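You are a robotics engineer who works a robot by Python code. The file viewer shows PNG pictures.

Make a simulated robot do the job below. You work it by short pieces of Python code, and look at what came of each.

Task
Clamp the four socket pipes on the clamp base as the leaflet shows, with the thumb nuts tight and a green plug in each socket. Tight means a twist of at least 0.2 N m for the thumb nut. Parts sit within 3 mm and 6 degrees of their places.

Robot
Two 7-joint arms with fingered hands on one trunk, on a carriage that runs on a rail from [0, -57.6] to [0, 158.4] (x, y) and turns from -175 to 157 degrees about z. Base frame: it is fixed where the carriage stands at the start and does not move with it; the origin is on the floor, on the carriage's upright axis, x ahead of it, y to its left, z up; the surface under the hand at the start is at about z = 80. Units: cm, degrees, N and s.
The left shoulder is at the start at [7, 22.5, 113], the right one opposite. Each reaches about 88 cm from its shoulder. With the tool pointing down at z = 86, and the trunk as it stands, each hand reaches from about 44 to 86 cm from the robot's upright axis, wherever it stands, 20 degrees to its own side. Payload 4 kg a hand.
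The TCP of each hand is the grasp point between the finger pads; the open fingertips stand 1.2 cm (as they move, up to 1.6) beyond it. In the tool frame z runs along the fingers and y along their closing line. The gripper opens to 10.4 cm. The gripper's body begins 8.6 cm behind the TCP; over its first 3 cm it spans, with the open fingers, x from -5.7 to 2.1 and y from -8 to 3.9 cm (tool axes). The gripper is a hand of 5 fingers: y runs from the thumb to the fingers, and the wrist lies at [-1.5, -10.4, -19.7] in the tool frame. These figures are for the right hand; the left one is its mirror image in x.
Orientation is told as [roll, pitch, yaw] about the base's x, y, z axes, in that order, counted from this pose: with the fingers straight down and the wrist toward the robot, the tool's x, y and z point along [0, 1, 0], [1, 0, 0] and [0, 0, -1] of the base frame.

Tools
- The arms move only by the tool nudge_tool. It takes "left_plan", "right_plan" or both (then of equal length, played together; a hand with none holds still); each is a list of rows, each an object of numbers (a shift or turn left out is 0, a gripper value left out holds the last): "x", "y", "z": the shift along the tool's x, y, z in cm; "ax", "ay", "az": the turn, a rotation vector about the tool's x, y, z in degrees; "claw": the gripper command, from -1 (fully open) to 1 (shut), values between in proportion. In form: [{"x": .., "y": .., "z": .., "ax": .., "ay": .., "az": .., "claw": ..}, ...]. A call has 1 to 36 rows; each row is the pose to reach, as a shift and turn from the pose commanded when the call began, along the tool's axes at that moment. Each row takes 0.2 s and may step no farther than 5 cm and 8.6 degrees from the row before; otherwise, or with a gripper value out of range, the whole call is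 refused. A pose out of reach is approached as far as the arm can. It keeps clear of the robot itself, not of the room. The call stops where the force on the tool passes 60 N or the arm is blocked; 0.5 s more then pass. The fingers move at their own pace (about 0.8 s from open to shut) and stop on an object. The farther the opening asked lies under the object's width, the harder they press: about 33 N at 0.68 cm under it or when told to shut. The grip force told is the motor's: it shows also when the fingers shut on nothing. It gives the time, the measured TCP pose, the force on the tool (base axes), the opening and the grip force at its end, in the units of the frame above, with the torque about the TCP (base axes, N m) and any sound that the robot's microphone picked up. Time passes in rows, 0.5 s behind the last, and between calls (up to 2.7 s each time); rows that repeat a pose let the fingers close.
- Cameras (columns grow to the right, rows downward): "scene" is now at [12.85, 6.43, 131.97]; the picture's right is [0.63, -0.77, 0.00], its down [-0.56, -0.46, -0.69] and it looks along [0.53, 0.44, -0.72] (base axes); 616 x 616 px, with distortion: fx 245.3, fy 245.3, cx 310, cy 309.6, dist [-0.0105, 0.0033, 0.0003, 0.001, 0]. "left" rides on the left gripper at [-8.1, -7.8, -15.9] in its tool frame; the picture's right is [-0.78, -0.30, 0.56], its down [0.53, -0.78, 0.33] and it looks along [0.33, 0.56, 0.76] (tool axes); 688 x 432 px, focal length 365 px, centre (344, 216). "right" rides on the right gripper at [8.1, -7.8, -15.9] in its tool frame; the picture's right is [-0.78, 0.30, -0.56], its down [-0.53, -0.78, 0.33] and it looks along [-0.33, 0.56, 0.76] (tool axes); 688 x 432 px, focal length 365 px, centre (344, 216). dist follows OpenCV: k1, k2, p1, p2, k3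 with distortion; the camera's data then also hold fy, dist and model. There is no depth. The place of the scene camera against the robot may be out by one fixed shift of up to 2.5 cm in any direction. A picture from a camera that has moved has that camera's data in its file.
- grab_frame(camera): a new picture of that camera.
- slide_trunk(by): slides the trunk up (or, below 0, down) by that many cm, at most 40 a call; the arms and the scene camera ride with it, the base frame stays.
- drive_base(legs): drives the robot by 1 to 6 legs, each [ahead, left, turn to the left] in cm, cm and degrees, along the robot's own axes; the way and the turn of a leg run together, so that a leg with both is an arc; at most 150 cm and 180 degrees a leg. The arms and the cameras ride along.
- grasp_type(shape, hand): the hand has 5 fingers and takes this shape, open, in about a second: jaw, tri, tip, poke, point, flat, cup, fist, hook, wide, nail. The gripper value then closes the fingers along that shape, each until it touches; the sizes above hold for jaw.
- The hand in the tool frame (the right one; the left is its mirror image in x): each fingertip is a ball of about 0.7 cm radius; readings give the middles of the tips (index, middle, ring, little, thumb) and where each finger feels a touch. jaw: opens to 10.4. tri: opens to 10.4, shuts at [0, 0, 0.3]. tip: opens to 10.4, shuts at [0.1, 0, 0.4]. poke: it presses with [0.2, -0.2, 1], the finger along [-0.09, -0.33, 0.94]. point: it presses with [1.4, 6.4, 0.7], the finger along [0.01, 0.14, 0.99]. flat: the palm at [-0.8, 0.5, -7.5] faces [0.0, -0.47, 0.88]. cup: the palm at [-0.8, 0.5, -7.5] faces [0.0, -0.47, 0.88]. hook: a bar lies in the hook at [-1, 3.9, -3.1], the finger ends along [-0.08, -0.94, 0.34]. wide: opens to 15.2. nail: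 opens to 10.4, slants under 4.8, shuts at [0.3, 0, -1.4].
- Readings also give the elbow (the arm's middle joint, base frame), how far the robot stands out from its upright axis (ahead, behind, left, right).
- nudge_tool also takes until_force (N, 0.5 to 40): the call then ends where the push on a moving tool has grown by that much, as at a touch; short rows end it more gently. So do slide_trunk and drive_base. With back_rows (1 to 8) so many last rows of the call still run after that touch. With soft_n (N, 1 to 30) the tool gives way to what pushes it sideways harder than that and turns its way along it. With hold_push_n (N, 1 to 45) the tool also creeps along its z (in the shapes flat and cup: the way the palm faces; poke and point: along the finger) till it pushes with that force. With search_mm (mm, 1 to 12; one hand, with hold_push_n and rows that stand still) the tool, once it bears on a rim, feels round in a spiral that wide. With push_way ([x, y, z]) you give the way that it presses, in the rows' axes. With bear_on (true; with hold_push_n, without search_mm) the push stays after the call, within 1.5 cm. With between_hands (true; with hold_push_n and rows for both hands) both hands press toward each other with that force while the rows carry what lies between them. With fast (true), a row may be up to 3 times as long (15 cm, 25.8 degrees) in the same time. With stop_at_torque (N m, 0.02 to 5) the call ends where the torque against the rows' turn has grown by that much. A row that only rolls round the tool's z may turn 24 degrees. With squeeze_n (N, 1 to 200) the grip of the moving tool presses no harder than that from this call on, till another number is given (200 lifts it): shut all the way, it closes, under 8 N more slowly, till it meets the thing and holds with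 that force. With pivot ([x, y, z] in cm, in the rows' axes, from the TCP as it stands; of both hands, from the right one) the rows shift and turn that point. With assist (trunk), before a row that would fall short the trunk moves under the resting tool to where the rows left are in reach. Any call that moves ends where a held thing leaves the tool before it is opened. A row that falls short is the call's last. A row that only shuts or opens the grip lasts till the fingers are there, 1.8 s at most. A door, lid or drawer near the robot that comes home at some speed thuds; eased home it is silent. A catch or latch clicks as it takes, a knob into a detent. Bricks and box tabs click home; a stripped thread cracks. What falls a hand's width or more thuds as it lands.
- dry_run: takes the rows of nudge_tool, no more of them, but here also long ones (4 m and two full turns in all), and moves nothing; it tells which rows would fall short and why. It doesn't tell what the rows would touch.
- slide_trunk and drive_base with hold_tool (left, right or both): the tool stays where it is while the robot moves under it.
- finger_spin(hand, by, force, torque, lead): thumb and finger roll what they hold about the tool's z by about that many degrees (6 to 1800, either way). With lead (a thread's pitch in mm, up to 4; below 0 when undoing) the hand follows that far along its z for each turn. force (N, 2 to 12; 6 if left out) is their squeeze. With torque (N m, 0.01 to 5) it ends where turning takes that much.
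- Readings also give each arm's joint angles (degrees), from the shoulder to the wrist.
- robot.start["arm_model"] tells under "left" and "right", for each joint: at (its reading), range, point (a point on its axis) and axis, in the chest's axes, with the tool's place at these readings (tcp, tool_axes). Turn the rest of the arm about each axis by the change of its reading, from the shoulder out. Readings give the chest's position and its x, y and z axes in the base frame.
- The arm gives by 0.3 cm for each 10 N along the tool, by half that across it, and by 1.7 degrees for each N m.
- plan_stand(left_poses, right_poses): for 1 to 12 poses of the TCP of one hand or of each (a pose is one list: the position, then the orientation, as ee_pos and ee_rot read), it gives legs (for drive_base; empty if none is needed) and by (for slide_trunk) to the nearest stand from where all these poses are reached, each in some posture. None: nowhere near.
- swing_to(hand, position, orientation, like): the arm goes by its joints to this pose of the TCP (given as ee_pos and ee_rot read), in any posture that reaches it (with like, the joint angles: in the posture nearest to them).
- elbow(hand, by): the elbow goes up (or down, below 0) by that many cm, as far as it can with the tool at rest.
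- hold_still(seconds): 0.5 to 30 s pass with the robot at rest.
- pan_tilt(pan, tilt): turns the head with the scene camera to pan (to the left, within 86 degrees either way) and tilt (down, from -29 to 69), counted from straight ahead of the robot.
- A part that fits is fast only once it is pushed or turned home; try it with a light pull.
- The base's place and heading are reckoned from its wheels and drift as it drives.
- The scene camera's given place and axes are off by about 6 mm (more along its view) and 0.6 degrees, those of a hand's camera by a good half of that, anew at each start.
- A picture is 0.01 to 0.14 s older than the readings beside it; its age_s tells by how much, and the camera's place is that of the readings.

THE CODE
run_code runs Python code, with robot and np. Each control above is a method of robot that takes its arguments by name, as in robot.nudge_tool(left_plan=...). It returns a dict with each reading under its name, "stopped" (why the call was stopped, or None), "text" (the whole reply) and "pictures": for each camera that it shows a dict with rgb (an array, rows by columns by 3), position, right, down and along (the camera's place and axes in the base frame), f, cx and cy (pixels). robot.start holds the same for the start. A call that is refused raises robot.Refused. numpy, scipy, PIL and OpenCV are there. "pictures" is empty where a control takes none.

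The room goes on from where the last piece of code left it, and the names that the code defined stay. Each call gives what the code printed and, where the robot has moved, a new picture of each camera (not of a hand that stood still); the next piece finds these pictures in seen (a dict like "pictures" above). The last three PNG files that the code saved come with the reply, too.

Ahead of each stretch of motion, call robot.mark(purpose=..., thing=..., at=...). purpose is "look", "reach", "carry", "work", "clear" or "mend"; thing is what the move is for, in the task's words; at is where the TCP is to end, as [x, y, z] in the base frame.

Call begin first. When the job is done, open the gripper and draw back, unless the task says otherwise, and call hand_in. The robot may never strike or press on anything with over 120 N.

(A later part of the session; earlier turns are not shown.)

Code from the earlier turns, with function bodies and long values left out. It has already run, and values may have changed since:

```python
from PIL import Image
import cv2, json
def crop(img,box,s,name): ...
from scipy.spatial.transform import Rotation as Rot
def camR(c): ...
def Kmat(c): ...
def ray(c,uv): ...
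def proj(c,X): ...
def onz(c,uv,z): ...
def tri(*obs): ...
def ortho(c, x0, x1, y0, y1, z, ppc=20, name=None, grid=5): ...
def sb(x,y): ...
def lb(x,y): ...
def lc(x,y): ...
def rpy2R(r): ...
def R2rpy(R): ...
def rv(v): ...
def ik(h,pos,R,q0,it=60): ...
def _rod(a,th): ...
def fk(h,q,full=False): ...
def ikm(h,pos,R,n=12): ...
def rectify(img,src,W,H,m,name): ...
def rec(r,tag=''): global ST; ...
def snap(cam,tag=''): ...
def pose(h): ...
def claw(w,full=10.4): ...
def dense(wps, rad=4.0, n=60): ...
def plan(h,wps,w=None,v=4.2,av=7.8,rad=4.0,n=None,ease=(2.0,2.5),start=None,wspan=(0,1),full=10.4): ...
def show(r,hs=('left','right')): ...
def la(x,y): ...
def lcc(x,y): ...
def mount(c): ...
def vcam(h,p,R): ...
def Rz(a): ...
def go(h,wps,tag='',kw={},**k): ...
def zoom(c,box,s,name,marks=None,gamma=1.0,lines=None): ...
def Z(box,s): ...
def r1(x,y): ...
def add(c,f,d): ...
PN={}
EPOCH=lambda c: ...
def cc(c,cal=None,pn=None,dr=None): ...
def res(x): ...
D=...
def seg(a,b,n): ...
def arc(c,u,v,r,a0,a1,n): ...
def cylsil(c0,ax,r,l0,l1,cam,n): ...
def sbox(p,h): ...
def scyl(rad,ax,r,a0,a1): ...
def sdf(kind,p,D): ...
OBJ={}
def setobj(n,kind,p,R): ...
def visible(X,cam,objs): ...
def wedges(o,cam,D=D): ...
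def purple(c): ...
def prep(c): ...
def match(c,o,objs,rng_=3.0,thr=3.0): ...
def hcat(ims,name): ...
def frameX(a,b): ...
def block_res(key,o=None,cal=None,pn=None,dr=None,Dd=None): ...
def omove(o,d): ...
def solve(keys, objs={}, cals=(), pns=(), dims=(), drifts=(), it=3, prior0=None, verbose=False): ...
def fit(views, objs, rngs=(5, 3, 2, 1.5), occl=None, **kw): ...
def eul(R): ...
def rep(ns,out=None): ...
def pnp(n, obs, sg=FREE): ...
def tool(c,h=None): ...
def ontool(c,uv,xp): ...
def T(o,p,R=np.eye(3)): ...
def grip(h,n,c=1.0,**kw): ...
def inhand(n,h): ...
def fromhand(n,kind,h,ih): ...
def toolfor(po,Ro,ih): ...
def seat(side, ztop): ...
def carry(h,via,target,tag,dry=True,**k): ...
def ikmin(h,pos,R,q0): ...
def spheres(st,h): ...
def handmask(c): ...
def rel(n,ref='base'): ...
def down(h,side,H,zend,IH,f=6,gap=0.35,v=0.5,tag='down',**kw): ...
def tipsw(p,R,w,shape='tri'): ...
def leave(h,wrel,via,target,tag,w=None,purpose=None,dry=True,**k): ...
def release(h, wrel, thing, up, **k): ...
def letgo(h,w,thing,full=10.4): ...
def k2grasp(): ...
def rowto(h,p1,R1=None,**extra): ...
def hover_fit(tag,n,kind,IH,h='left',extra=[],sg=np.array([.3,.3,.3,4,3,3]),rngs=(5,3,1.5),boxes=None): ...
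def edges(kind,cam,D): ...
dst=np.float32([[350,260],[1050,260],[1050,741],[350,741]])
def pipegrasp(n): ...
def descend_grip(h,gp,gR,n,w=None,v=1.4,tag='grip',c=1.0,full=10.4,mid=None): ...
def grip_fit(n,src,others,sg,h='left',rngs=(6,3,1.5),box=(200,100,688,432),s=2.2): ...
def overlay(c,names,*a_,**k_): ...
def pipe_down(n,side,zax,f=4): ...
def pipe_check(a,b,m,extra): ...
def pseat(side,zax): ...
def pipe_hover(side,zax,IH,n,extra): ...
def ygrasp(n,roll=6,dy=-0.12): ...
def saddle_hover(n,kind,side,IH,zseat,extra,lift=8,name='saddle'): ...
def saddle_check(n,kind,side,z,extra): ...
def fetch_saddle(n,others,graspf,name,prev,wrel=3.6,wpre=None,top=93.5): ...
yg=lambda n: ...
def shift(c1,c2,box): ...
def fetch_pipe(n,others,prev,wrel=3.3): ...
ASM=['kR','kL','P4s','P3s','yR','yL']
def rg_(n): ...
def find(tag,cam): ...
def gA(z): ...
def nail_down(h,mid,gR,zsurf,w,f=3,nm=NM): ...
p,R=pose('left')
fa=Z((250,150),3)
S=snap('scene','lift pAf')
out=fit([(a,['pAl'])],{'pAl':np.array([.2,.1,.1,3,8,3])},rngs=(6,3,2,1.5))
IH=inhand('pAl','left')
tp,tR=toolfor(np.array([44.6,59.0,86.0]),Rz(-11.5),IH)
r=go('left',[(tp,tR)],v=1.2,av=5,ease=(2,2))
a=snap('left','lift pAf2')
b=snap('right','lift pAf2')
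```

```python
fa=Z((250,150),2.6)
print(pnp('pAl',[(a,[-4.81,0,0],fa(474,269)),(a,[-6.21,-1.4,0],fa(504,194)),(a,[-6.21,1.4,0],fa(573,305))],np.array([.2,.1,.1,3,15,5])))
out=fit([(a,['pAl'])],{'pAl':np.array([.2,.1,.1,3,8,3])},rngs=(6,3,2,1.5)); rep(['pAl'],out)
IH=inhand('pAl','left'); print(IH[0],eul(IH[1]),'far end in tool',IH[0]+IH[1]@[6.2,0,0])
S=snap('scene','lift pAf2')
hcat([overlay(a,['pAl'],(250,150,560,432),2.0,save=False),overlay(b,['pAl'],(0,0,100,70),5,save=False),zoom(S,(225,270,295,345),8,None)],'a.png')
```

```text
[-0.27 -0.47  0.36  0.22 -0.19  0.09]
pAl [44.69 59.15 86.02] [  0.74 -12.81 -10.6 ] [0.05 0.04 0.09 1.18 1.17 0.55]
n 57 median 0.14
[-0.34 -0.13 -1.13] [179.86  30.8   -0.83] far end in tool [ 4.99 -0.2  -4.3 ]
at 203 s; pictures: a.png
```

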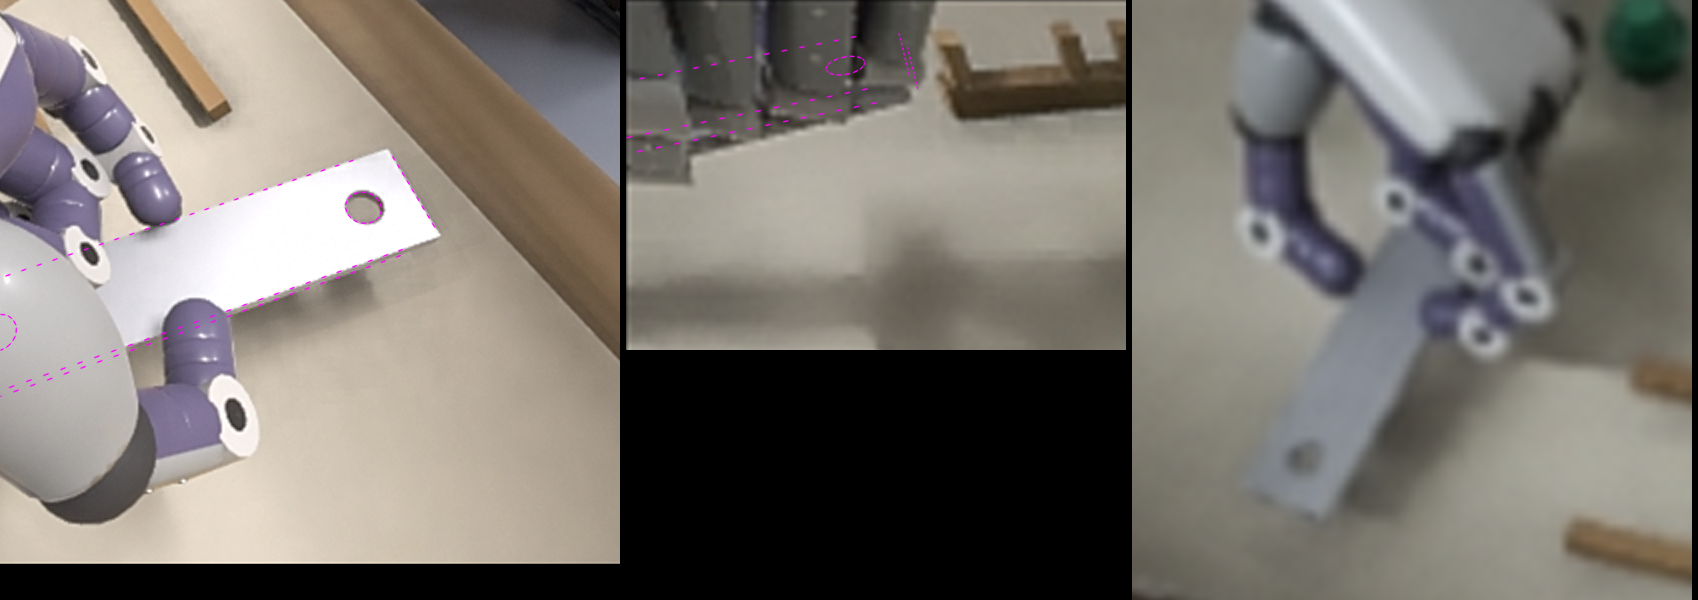

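```python
IH=(IH[0]+np.array([0.33,0.56,0.76])*0.3,IH[1]); print(IH[0])
TIL=-12.0
def plseat(side,z,til,dx=-0.05): return T(OBJ['base'],[dx,side*D['SS']/2,z],rv([0,til,0]))
tp,tR=toolfor(*plseat(1,10.5,TIL),IH); p,R=pose('left'); print(tp,R2rpy(tR))
r=carry('left',[(np.r_[p[0]+1,p[1]-6,tp[2]+0.8],R),(tp+[0,3,0.8],tR)],(tp,tR),'hover',rad=[0,5,2.5,0],v=2.8,ease=(4,4)); print(r['left_fingertips'])
a=snap('left','hover pA'); b=snap('right','hover pA'); fromhand('pAh','p','left',IH)
hcat([overlay(a,['pAh','base']+ASM,(270,150,540,400),3,save=False),overlay(b,['pAh','base']+ASM,(20,50,230,220),4,save=False)],'a.png')
```

```text
[-0.24  0.04 -0.9 ]
[49.28 31.86 90.99] [ -18.8    -0.13 -101.05]
15 rows t 206.7 stopped: None
left [49.25, 31.78, 91.13] [-18.6, -0.5, -101.3] F [-0.1, -0.7, -0.3] T [-0.02, -0.02, 0.0] w 2.03 g 7.2 q [78.4, 17.2, -78.5, 75.0, 115.8, -79.5, -41.2]
   left_touch : [[0.2, 1.39, -0.67], None, None, None, [0.07, -1.37, -0.74]]
   left joints allow a turn about the tool's z of : [60.0, -200.0]
[[-0.29, 1.72, -1.34], [0.91, -0.25, -5.88], [2.49, -0.49, -6.69], [3.69, -0.53, -7.14], [-0.32, -1.85, -1.44]]
at 207 s; pictures: scene, left, a.png
```

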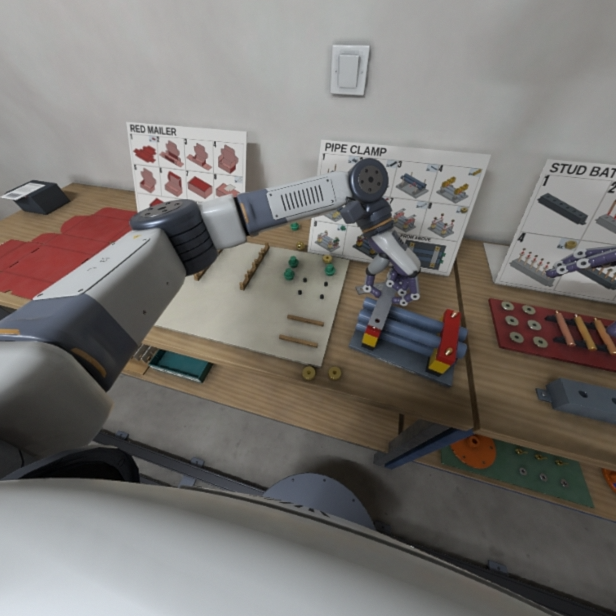

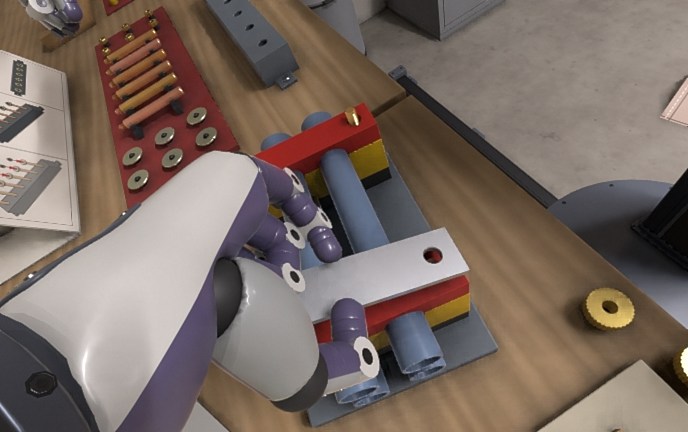

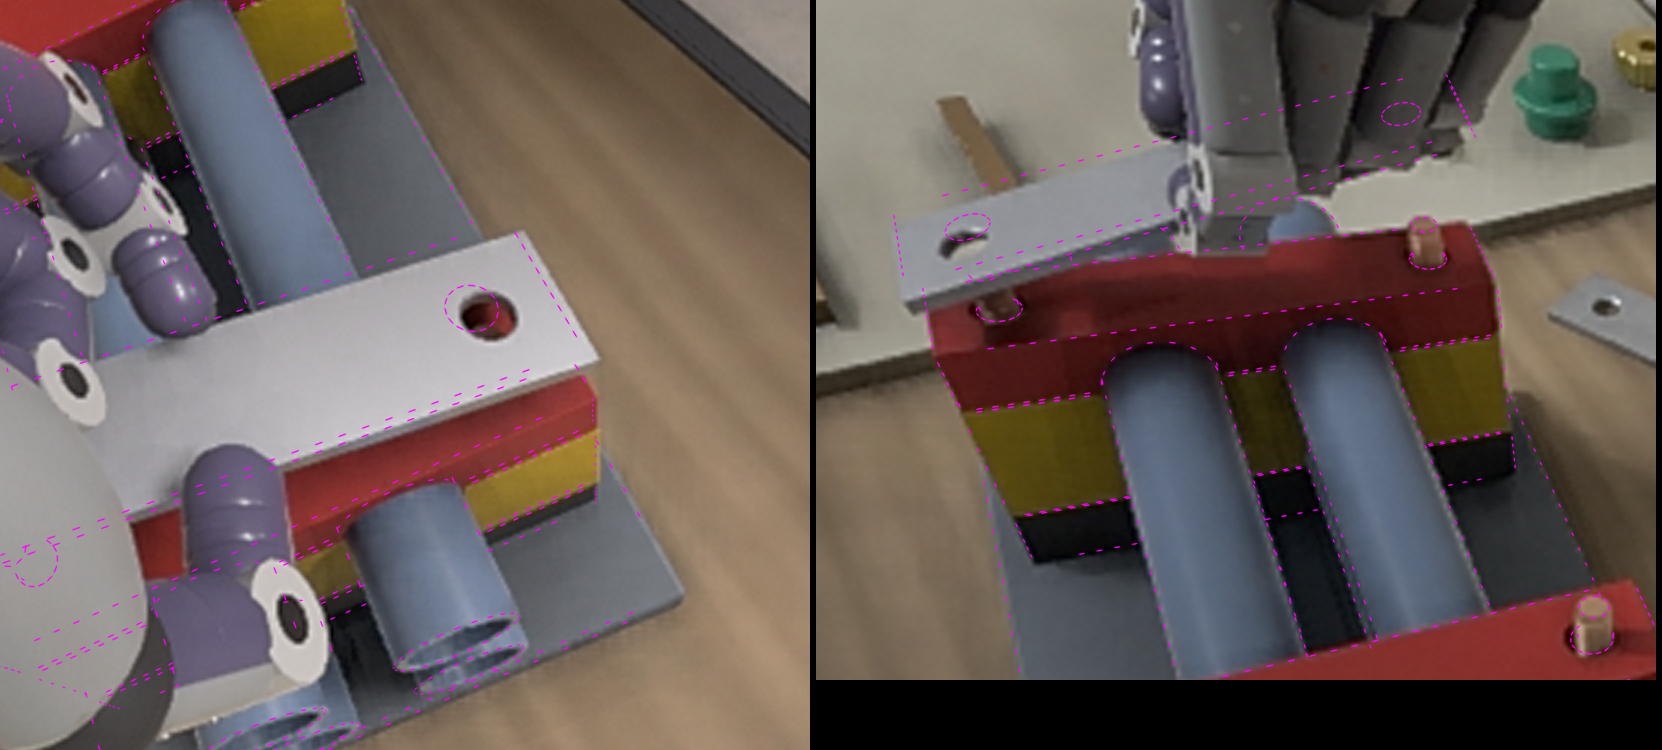

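```python
fa=Z((270,150),3); fb=Z((20,50),4)
out=fit([(a,['base']+ASM),(b,['base']+ASM)],{},pns=[a['id'],b['id']],rngs=(3,1.5),occl=['pAh'])
print(pnp('pAh',[(a,[-4.81,0,0],fa(488,316)),(a,[-6.21,-1.4,0],fa(525,231)),(a,[-6.21,1.4,0],fa(599,355)),(b,[-4.81,0,0],fb(964-816,243)),(b,[-6.21,-1.4,0],fb(905-816,302)),(b,[6.21,-1.4,-0.36],fb(1464-816,152))],np.array([.5,.5,.5,3,5,5])))
print(rel('pAh'))
out=fit([(a,['pAh','base']+ASM),(b,['pAh','base']+ASM)],{'pAh':np.array([.1,.1,.1,2,2,1.5])},pns=[a['id'],b['id']],rngs=(2.5,1.5),dims=()); rep(['pAh'],out); print(rel('pAh'),PN[a['id']],PN[b['id']])
hcat([overlay(a,['pAh','base']+ASM,(290,190,500,360),3.8,save=False),overlay(b,['pAh','base']+ASM,(30,60,200,160),5,save=False)],'a.png')
```

```text
[ 0.02 -0.29 -0.77  0.23  0.27  0.46 -0.48  0.16 -0.87  0.33  0.81 -0.25]
(array([-0.31,  6.95, 10.32]), array([  1.81, -13.57,  -0.12]))
pAh [49.05 31.79 91.82] [  0.44 -14.61 -10.6 ] [0.02 0.02 0.03 0.59 0.42 0.3 ]
n 1415 median 0.28
(array([-0.32,  6.93, 10.4 ]), array([  0.44, -14.61,  -0.3 ])) [ 0.02 -0.01  0.03 -0.12 -0.07  0.07] [ 0.   -0.01 -0.02  0.03  0.01 -0.02]
at 207 s; pictures: a.png
```

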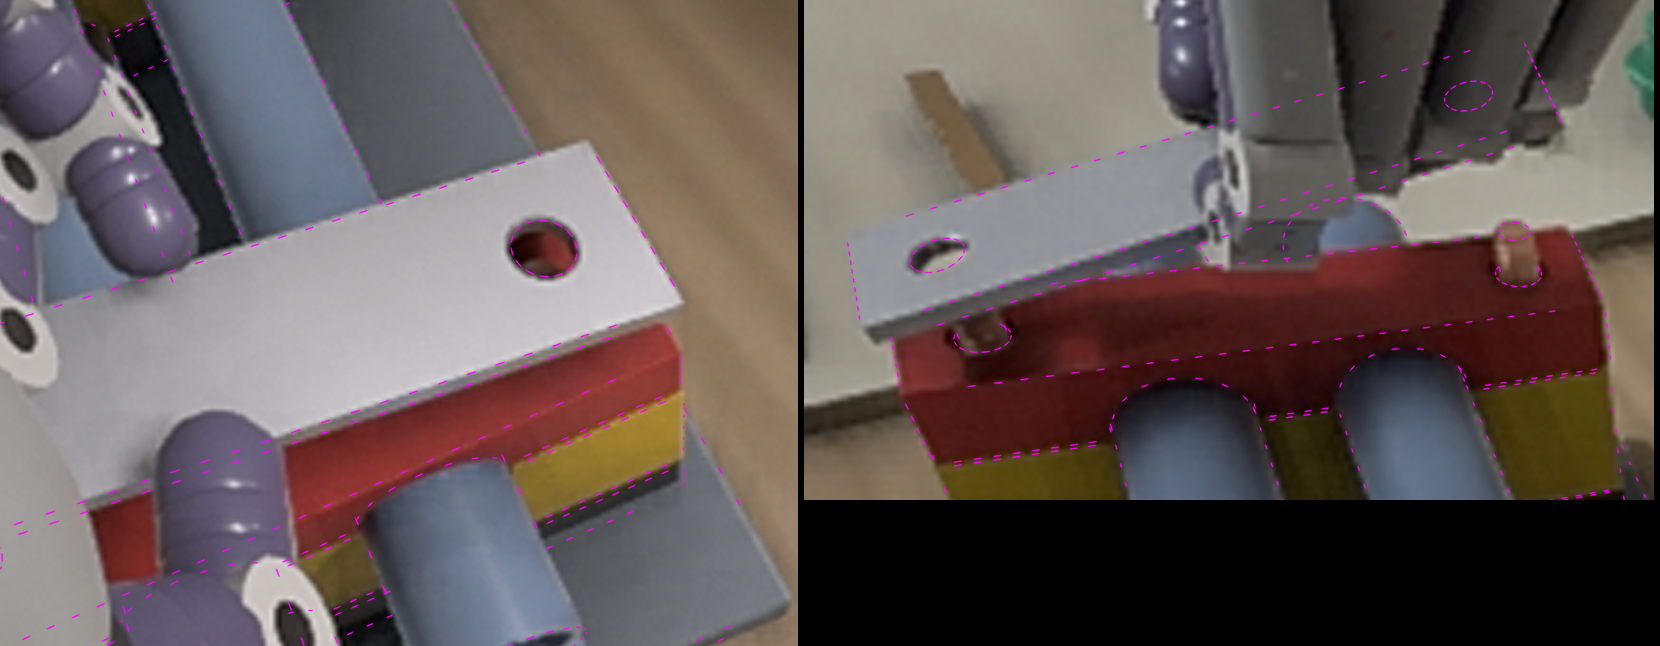

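```python
def plate_down(n,side,til=-10.6):
    IH=inhand(n,'left'); x0=-4.805+4.81*np.cos(np.radians(til))-0.18*abs(np.sin(np.radians(til)))
    zt=7.25+0.35+6.21*abs(np.sin(np.radians(til))); z0=8.66+0.35+4.81*abs(np.sin(np.radians(til)))
    p0,R1=toolfor(*plseat(side,z0,til,x0),IH)
    rows=plan('left',[(p0,R1)],n=3); ex=OBJ['base']['R'][:,0]
    z=z0
    while z>7.6:
        z-=0.2; f=np.clip((zt-z)/0.6,0,1); rows.append(rowto('left',p0+[0,0,z-z0]+ex*(-x0-0.03)*f,R1))
    r=rec(robot.nudge_tool(left_plan=rows,until_force=3)); show(r,('left',))
    print('plate top now about',z0+(r['left_ee_pos'][2]-p0[2]))
    a=snap('left','seat '+n); b=snap('right','seat '+n)
    hcat([zoom(a,(270,170,520,380),3.2,None),zoom(b,(20,60,250,270),3.6,None,gamma=0.8)],'a.png'); return a,b
a,b=plate_down('pAh',1)
```

```text
t 210.0 stopped: None
left [49.43, 31.88, 88.23] [-22.6, -0.9, -100.7] F [-0.6, 0.1, 0.9] T [-0.04, -0.01, 0.02] w 2.03 g 6.7 q [75.5, 15.4, -79.1, 69.6, 116.6, -80.7, -43.8]
   left_touch : [[0.19, 1.44, -0.67], None, None, None, [0.07, -1.43, -0.74]]
   left joints allow a turn about the tool's z of : [50.0, -190.0]
plate top now about 7.514909837566387
at 210 s; pictures: scene, left, a.png
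```

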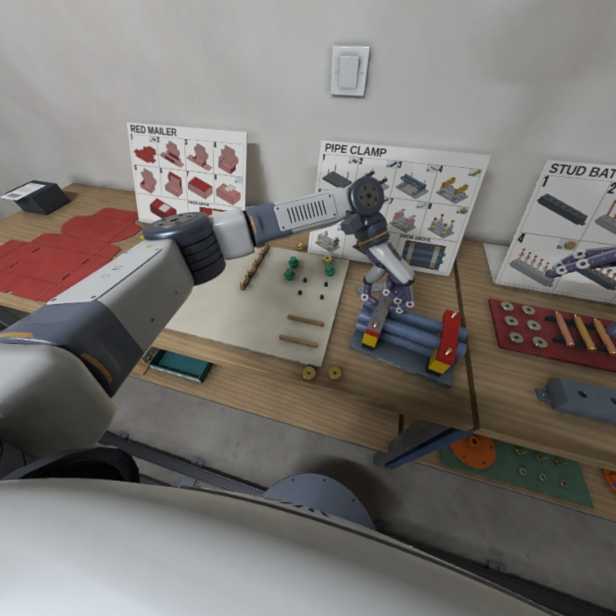

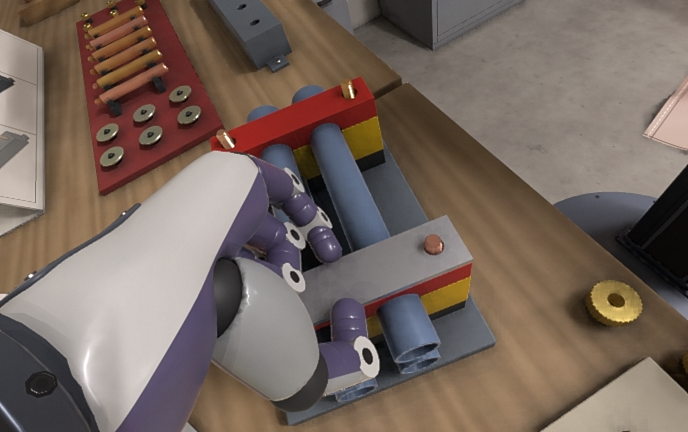

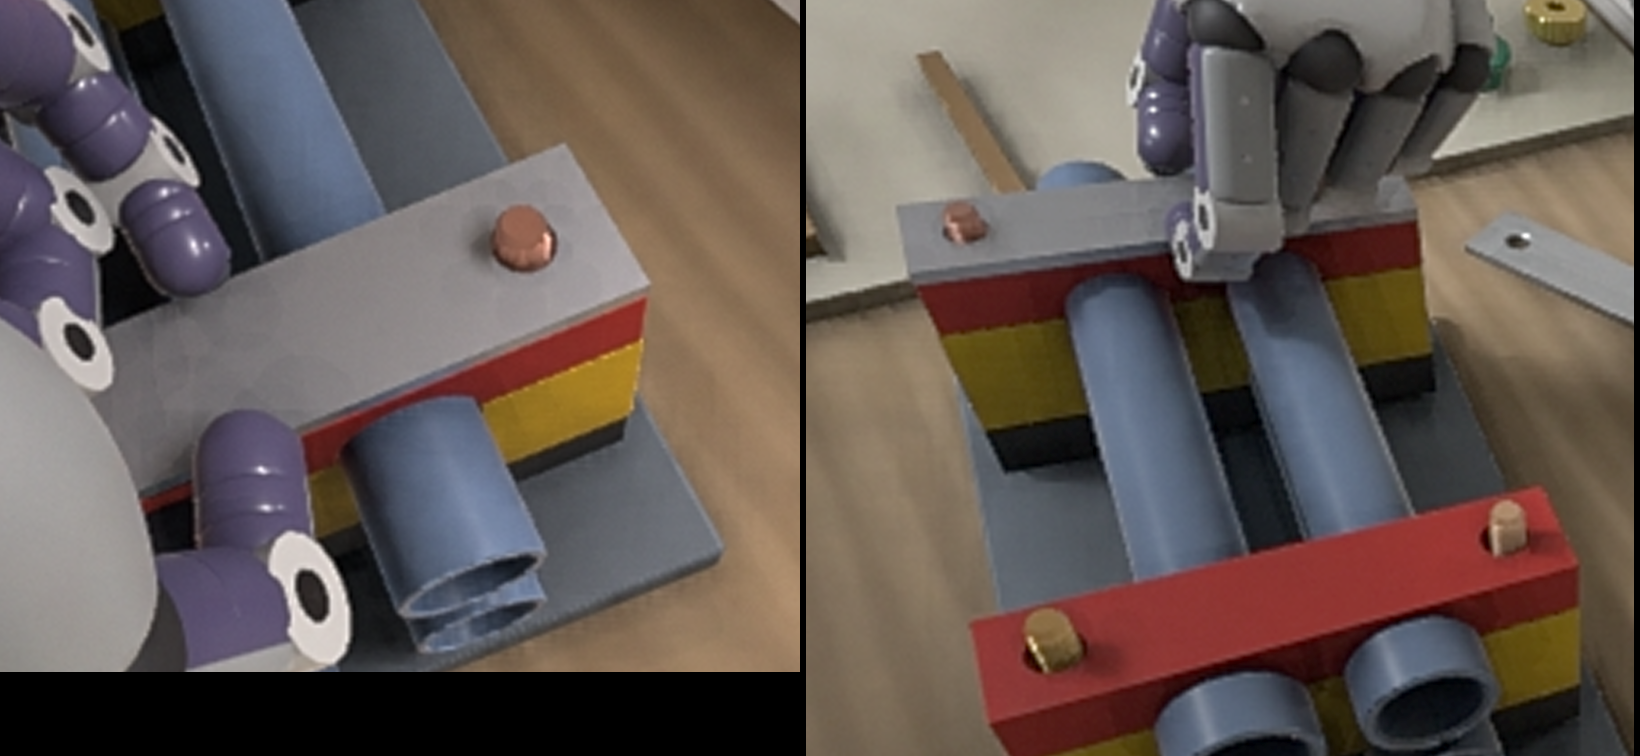

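```python
letgo('left',3.8,'plate')
o=OBJ['pB']; gR=o['R']@rpy2R([0,0,90]); print(R2rpy(gR))
NM=np.array([-0.05,-0.11,-1.47])
gp=np.r_[o['p'][:2],80.12+0.76]-gR@NM
robot.mark(purpose='reach',thing='plate',at=gp.tolist())
p,R=pose('left')
r=carry('left',[(p+[0,0,4.5],R),(np.r_[57,33,94],rpy2R([-5,0,-35])),(np.r_[gp[:2],91.0],gR)],(gp+[0,0,4.5],gR),'pre pB',rad=[0,2.5,4,3,0],ease=(3,3))
a=snap('left','pre pB'); b=snap('right','pre pB')
setobj('pL','p',*seat(1,7.6)); ASM.append('pL')
out=fit([(a,['pB'])],{'pB':np.array([.15,.15,.03,1e-3,1e-3,1])},rngs=(5,3,1.5)); rep(['pB'],out)
out=fit([(b,['base']+ASM)],{'pL':np.array([.1,.1,.2,1,1,1])},pns=[b['id']],rngs=(3,1.5)); print(rel('pL'))
hcat([overlay(a,['pB'],(250,150,560,432),2.6,save=False),overlay(b,['base']+ASM,(20,20,330,280),2.8,save=False)],'a.png')
```

```text
t 211.4 stopped: None
left [49.5, 31.83, 88.25] [-22.6, -0.9, -100.7] F [-0.6, -0.4, 0.3] T [-0.04, 0.0, -0.01] w 3.83 g 0.1 q [75.4, 15.4, -79.2, 69.6, 116.5, -80.6, -43.8]
   left_mean force : [-0.31, 0.03, 0.58]
   right_mean force : [-0.02, 0.17, -0.06]
   left joints allow a turn about the tool's z of : [50.0, -190.0]
[-0.   -0.   28.19]
23 rows t 216.5 stopped: None
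left [64.27, 32.34, 83.76] [0.3, -0.2, 28.1] F [-1.1, -0.2, 0.6] T [0.0, -0.01, 0.04] w 3.83 g 0.0 q [85.1, 1.8, -100.8, 69.5, 52.1, -84.4, 102.0]
   left joints allow a turn about the tool's z of : [140.0, -50.0]
pB [64.16 32.18 80.49] [  0.    -0.   -62.11] [0.01 0.01 0.03 0.   0.   0.17]
n 87 median 0.29
(array([-0.03,  6.96,  7.7 ]), array([ 0.48, -0.12,  0.1 ]))
at 217 s; pictures: scene, left, a.png
```

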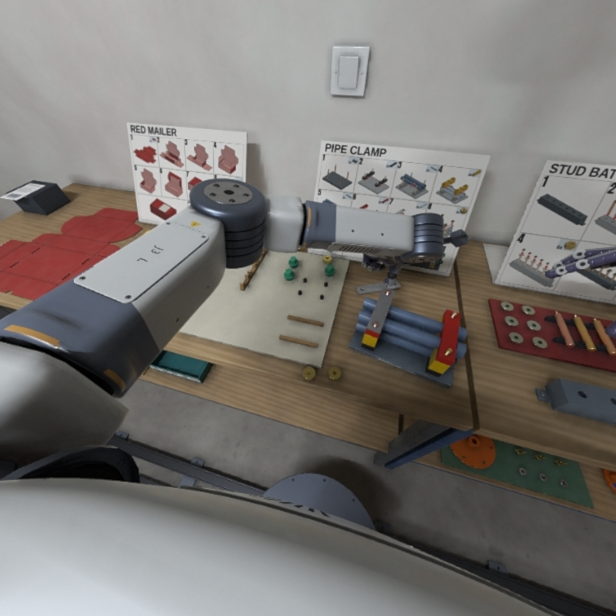

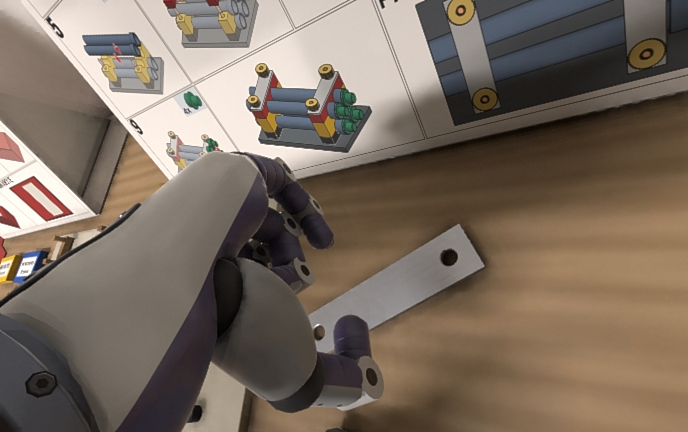

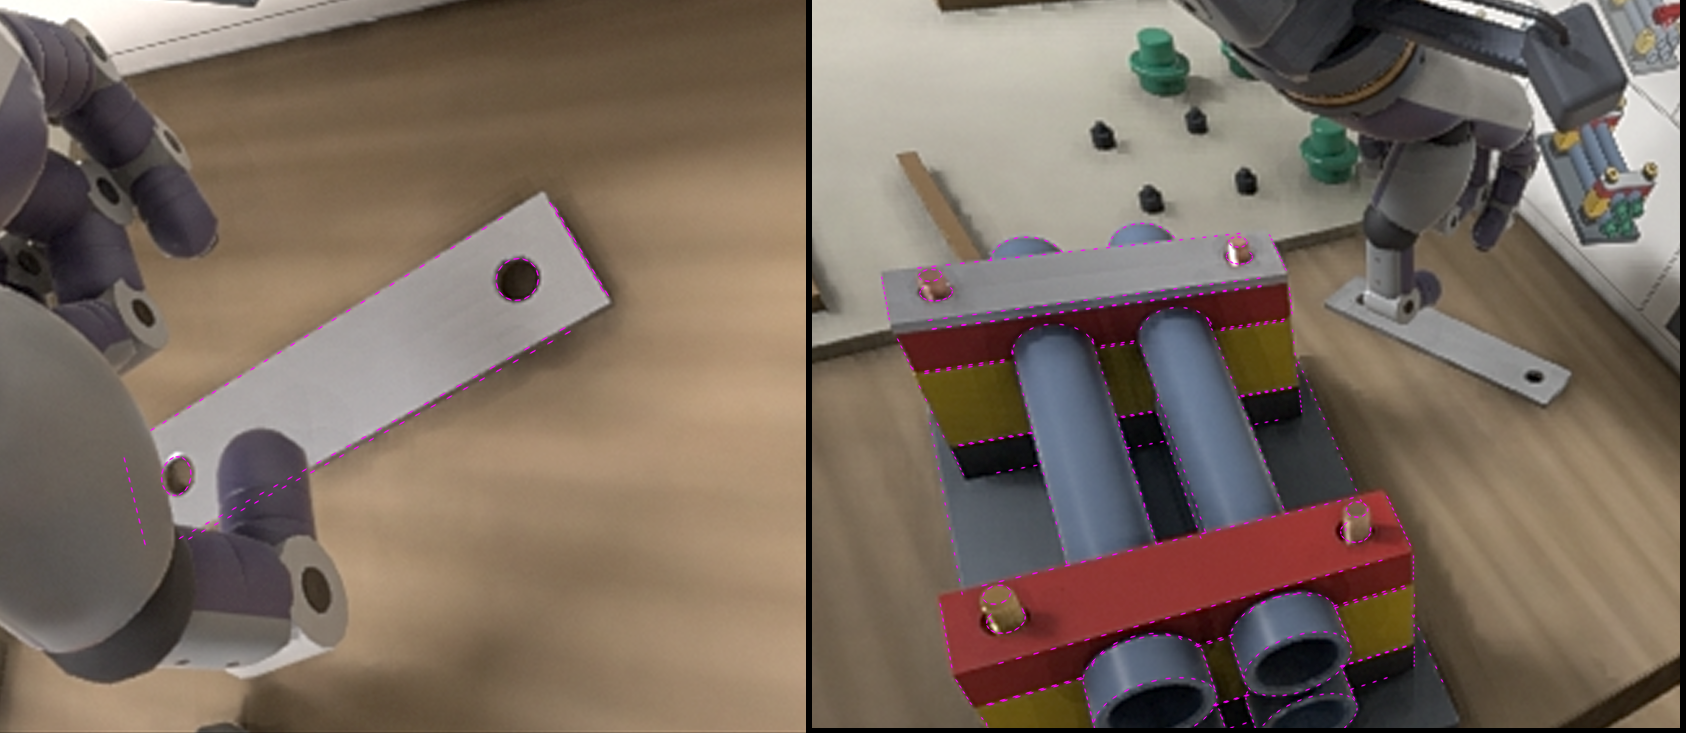

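```python
LpB=a
o=OBJ['pB']; gR=o['R']@rpy2R([0,0,90])
r=nail_down('left',o['p']+[0.04,0.03,0],gR,80.1,None,nm=NM)
tch=[t for t in r['left_touch'] if t is not None]; assert all(t[2]>-1.0 for t in tch) and r['left_ee_pos'][2]<79.7,(tch)
r=rec(robot.nudge_tool(left_plan=[{'claw':1.0}],squeeze_n=7,hold_push_n=3)); show(r,('left',)); print(r['left_fingertips'])
assert r['left_width']>1.9
robot.mark(purpose='carry',thing='plate',at=[46.9,18.0,88.2])
p,R=pose('left'); R1=R@rv([0,-18,0]); print(R2rpy(R1))
```

```text
15 rows; expected [64.27 32.31 79.39] t 220.2 stopped: stopped in row 15 (left hand): the force on the tool changed by as much as was asked; the commanded pose now lies on the row's line, as far along as the tool got
left [64.26, 32.31, 79.25] [-0.3, -0.1, 28.0] F [0.6, -0.2, 0.4] T [0.04, -0.04, -0.01] w 3.8 g 0.1 q [81.7, 0.8, -103.4, 66.8, 50.0, -80.5, 103.7]
   left_touch : [[-0.59, 2.31, -0.61], None, None, None, None]
   left joints allow a turn about the tool's z of : [130.0, -40.0]
   stopped in row 15 (left hand) : the force on the tool changed by as much as was asked; the commanded pose now lies on the row's line, as far along as the tool got
t 222.1 stopped: None
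left [64.33, 32.18, 79.31] [-0.4, -0.1, 28.0] F [-2.2, 1.2, 4.8] T [-0.01, 0.0, -0.01] w 2.35 g 7.0 q [81.6, 0.8, -103.4, 66.8, 49.9, -80.4, 103.8]
   left_touch : [[-0.03, 1.32, -0.97], None, None, None, [0.0, -1.45, -0.93]]
   left joints allow a turn about the tool's z of : [130.0, -40.0]
[[-0.3, 1.86, -1.36], [1.0, -0.36, -5.59], [2.57, -0.61, -6.3], [3.66, -0.62, -6.86], [-0.26, -2.06, -1.46]]
[-18.4  -0.1  28. ]
at 222 s; pictures: scene, left
```

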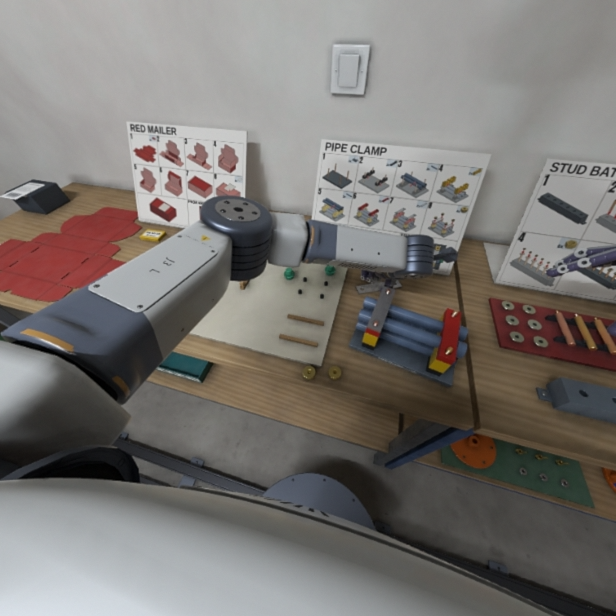

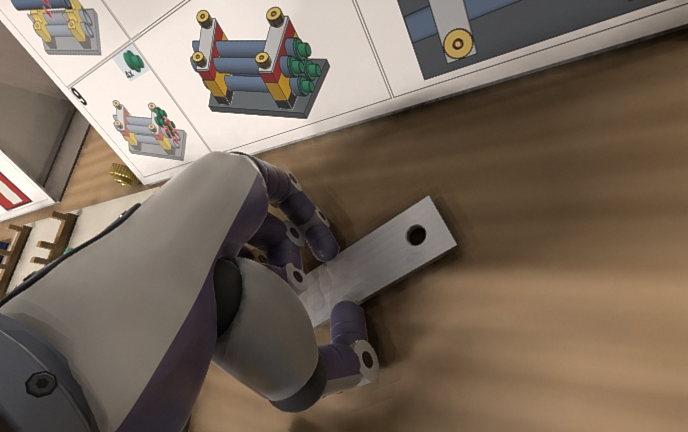

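```python
rows=[rowto('left',p+[0,0,z],R@rv([0,-t,0])) for z,t in[(0.4,0),(1.2,0),(2.0,0),(2.8,2),(3.6,5),(4.4,9),(5.2,13),(5.8,16),(6.1,18)]]
r=rec(robot.nudge_tool(left_plan=rows)); show(r,('left',)); print(r['left_fingertips'])
IHA=inhand('pAh','left') if False else (np.array([-0.3,-0.05,-0.85]),rv([0,0,0])@Rot.from_euler('xyz',[180,32,0],degrees=True).as_matrix())
a=snap('left','lift pB'); b=snap('right','lift pB'); fromhand('pBl','p','left',IHA)
hcat([overlay(a,['pBl'],(250,150,560,432),2.6,save=False),overlay(b,['pBl'],(170,40,330,190),4.5,save=False)],'a.png')
```

```text
t 224.3 stopped: None
left [64.19, 32.3, 85.24] [-18.1, 0.0, 27.8] F [0.1, 0.3, -1.6] T [0.01, -0.01, -0.04] w 2.27 g 7.4 q [84.6, 13.0, -98.5, 85.1, 44.4, -74.7, 116.1]
   left_touch : [[0.18, 1.32, -0.79], None, None, None, [0.08, -1.5, -0.74]]
   left joints allow a turn about the tool's z of : [170.0, -90.0]
[[-0.3, 1.86, -1.36], [0.86, -0.11, -5.95], [2.49, -0.51, -6.56], [3.69, -0.59, -7.06], [-0.26, -2.06, -1.46]]
at 224 s; pictures: scene, left, a.png
```

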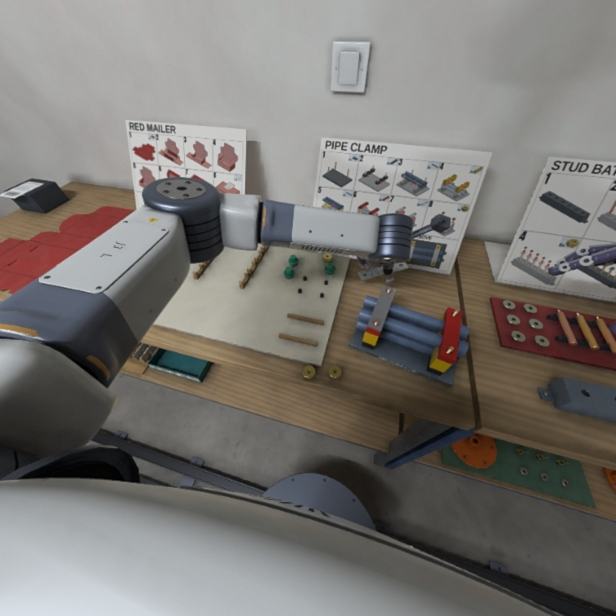

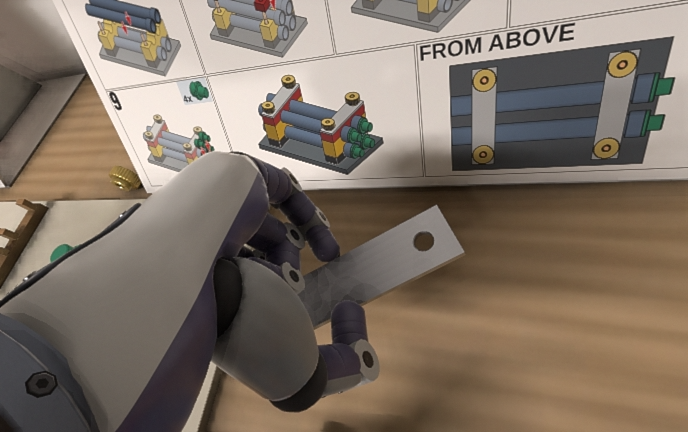

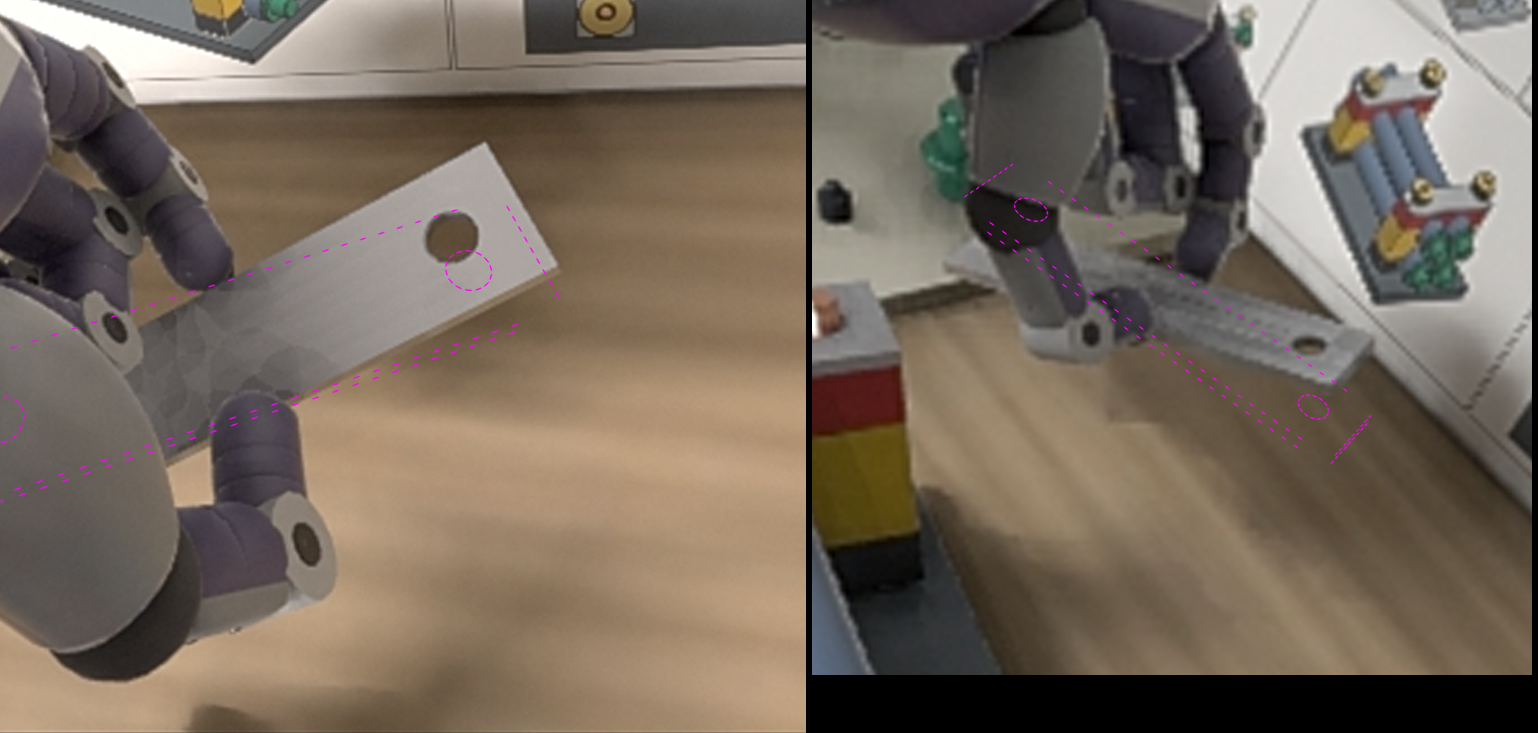

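```python
fa=Z((250,150),2.6); fb=Z((170,40),4.5)
print(pnp('pBl',[(a,[-4.81,0,0],fa(452,236)),(a,[-6.21,-1.4,0],fa(486,142)),(a,[-6.21,1.4,0],fa(557,263)),(b,[-4.81,0,0],fb(1309-812,345)),(b,[-6.21,-1.4,0],fb(1371-812,334)),(b,[6.21,1.4,0],fb(945-812,263))],np.array([.5,.5,.5,20,20,5])))
out=fit([(a,['pBl']),(b,['pBl'])],{'pBl':np.array([.1,.1,.1,2,2,1.5])},rngs=(2.5,1.5)); rep(['pBl'],out)
IH=inhand('pBl','left'); print(IH[0],eul(IH[1]))
def nutc(c,uv):
    x0,y0=int(uv[0])-18,int(uv[1])-18; im=c['rgb'][y0:y0+37,x0:x0+37].astype(float); m=((im[...,0]-im[...,2])>60).astype(np.uint8)
    cs,_=cv2.findContours(m,cv2.RETR_EXTERNAL,cv2.CHAIN_APPROX_NONE); e=cv2.fitEllipse(max(cs,key=len)); return [e[0][0]+x0,e[0][1]+y0]
s=np.float32([nutc(a,q) for q in[(484,80),(622,64),(606,148),(483,154)]])
im=cv2.warpPerspective(a['rgb'],cv2.getPerspectiveTransform(s,dst),(1400,1000),flags=cv2.INTER_CUBIC); Image.fromarray(im[120:880]).save('b.png')
pr=np.r_[im[370:435],im[570:635]].astype(float).mean((0,2)); from scipy.signal import argrelmin
print([(round((x-700)/50,2),int(pr[x])) for x in argrelmin(pr,order=4)[0] if pr[x]<0.9*np.median(pr[500:900])])
zoom(a,(245,65,395,185),6,'c.png')
```

```text
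[-0.77  0.24  0.15  0.03  0.3   0.1   0.16 -0.38  1.36  0.25 -0.19  0.13]
pBl [63.8  32.43 86.5 ] [ -0.14   8.25 118.11] [0.02 0.01 0.03 0.46 0.58 0.33]
n 144 median 0.19
[-0.11 -0.28 -1.29] [179.76   9.85  -0.31]
[(np.float64(-11.02), 78), (np.float64(-8.54), 81), (np.float64(-5.56), 82), (np.float64(5.56), 75), (np.float64(8.58), 54), (np.float64(10.12), 48), (np.float64(10.5), 39), (np.float64(10.88), 79), (np.float64(11.3), 79), (np.float64(11.46), 79), (np.float64(11.84), 42)]
at 224 s; pictures: b.png, c.png
```

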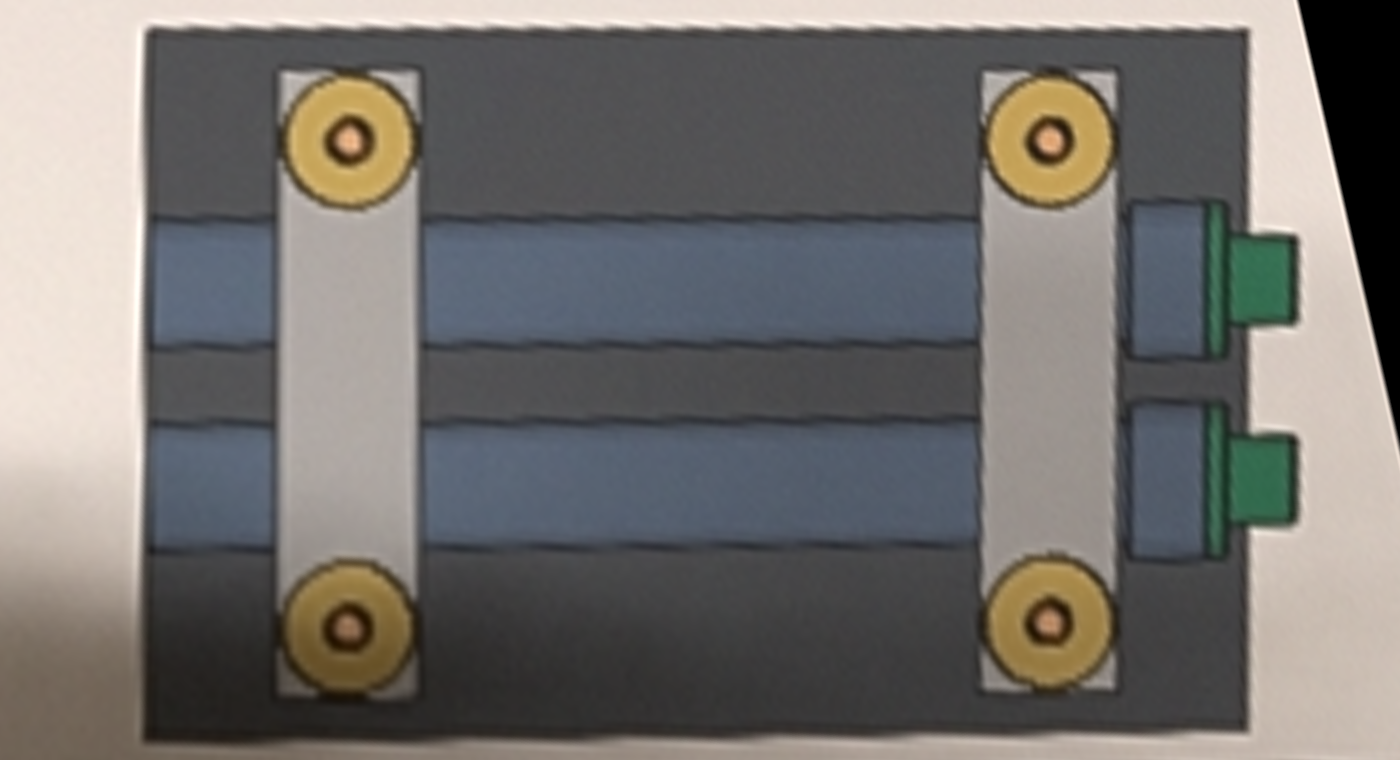

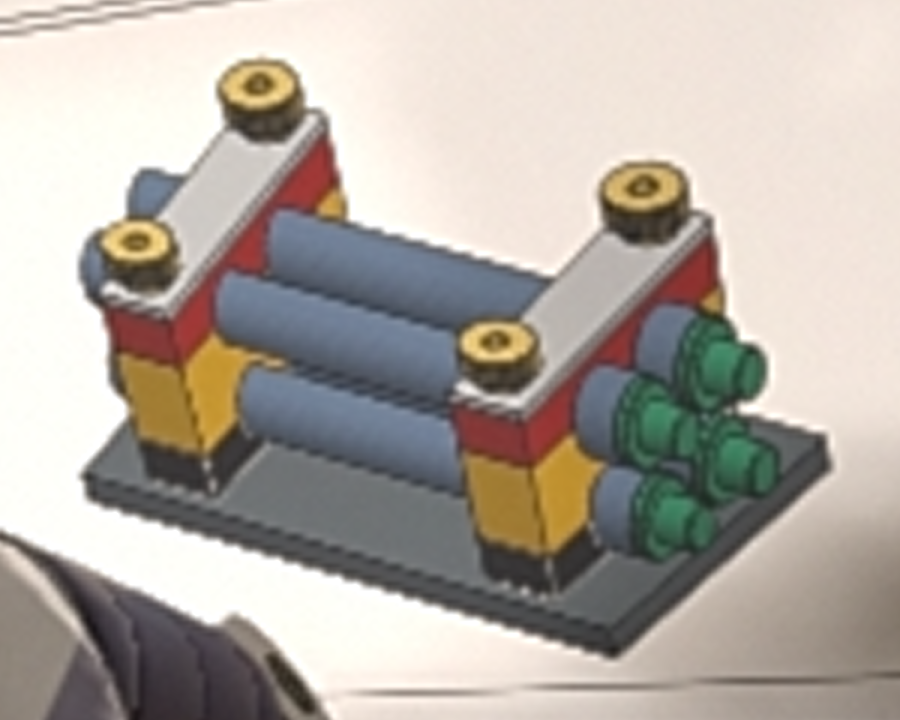

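```python
tp,tR=toolfor(*plseat(-1,10.6,-3),IH); p,R=pose('left'); print(tp,R2rpy(tR))
r=carry('left',[(np.r_[62,31,93.0],rpy2R([-12,0,5])),(np.r_[49,21,93.2],Rz(18)@tR)],(tp,tR),'hover',rad=[0,4,3,0],v=2.8,av=7.3,ease=(3,4)); print(r['left_fingertips'])
a=snap('left','hover pB'); b=snap('right','hover pB'); fromhand('pBh','p','left',IH)
hcat([overlay(a,['pBh','base']+ASM,(270,150,540,400),3,save=False),overlay(b,['pBh','base']+ASM,(30,120,250,290),4,save=False)],'a.png')
```

```text
[46.73 17.76 90.72] [  -6.86    0.2  -100.59]
21 rows t 229.0 stopped: None
left [46.89, 17.84, 90.81] [-7.2, -0.1, -100.6] F [-0.1, 0.8, -1.4] T [0.02, 0.01, -0.03] w 2.27 g 7.2 q [82.9, 2.1, -85.2, 74.5, 106.9, -63.6, -32.0]
   left_touch : [[0.23, 1.22, -0.73], None, None, None, [0.1, -1.49, -0.66]]
   left joints allow a turn about the tool's z of : [50.0, -130.0]
[[-0.3, 1.86, -1.36], [0.86, -0.11, -5.95], [2.49, -0.51, -6.56], [3.69, -0.59, -7.06], [-0.26, -2.06, -1.46]]
at 229 s; pictures: scene, left, a.png
```

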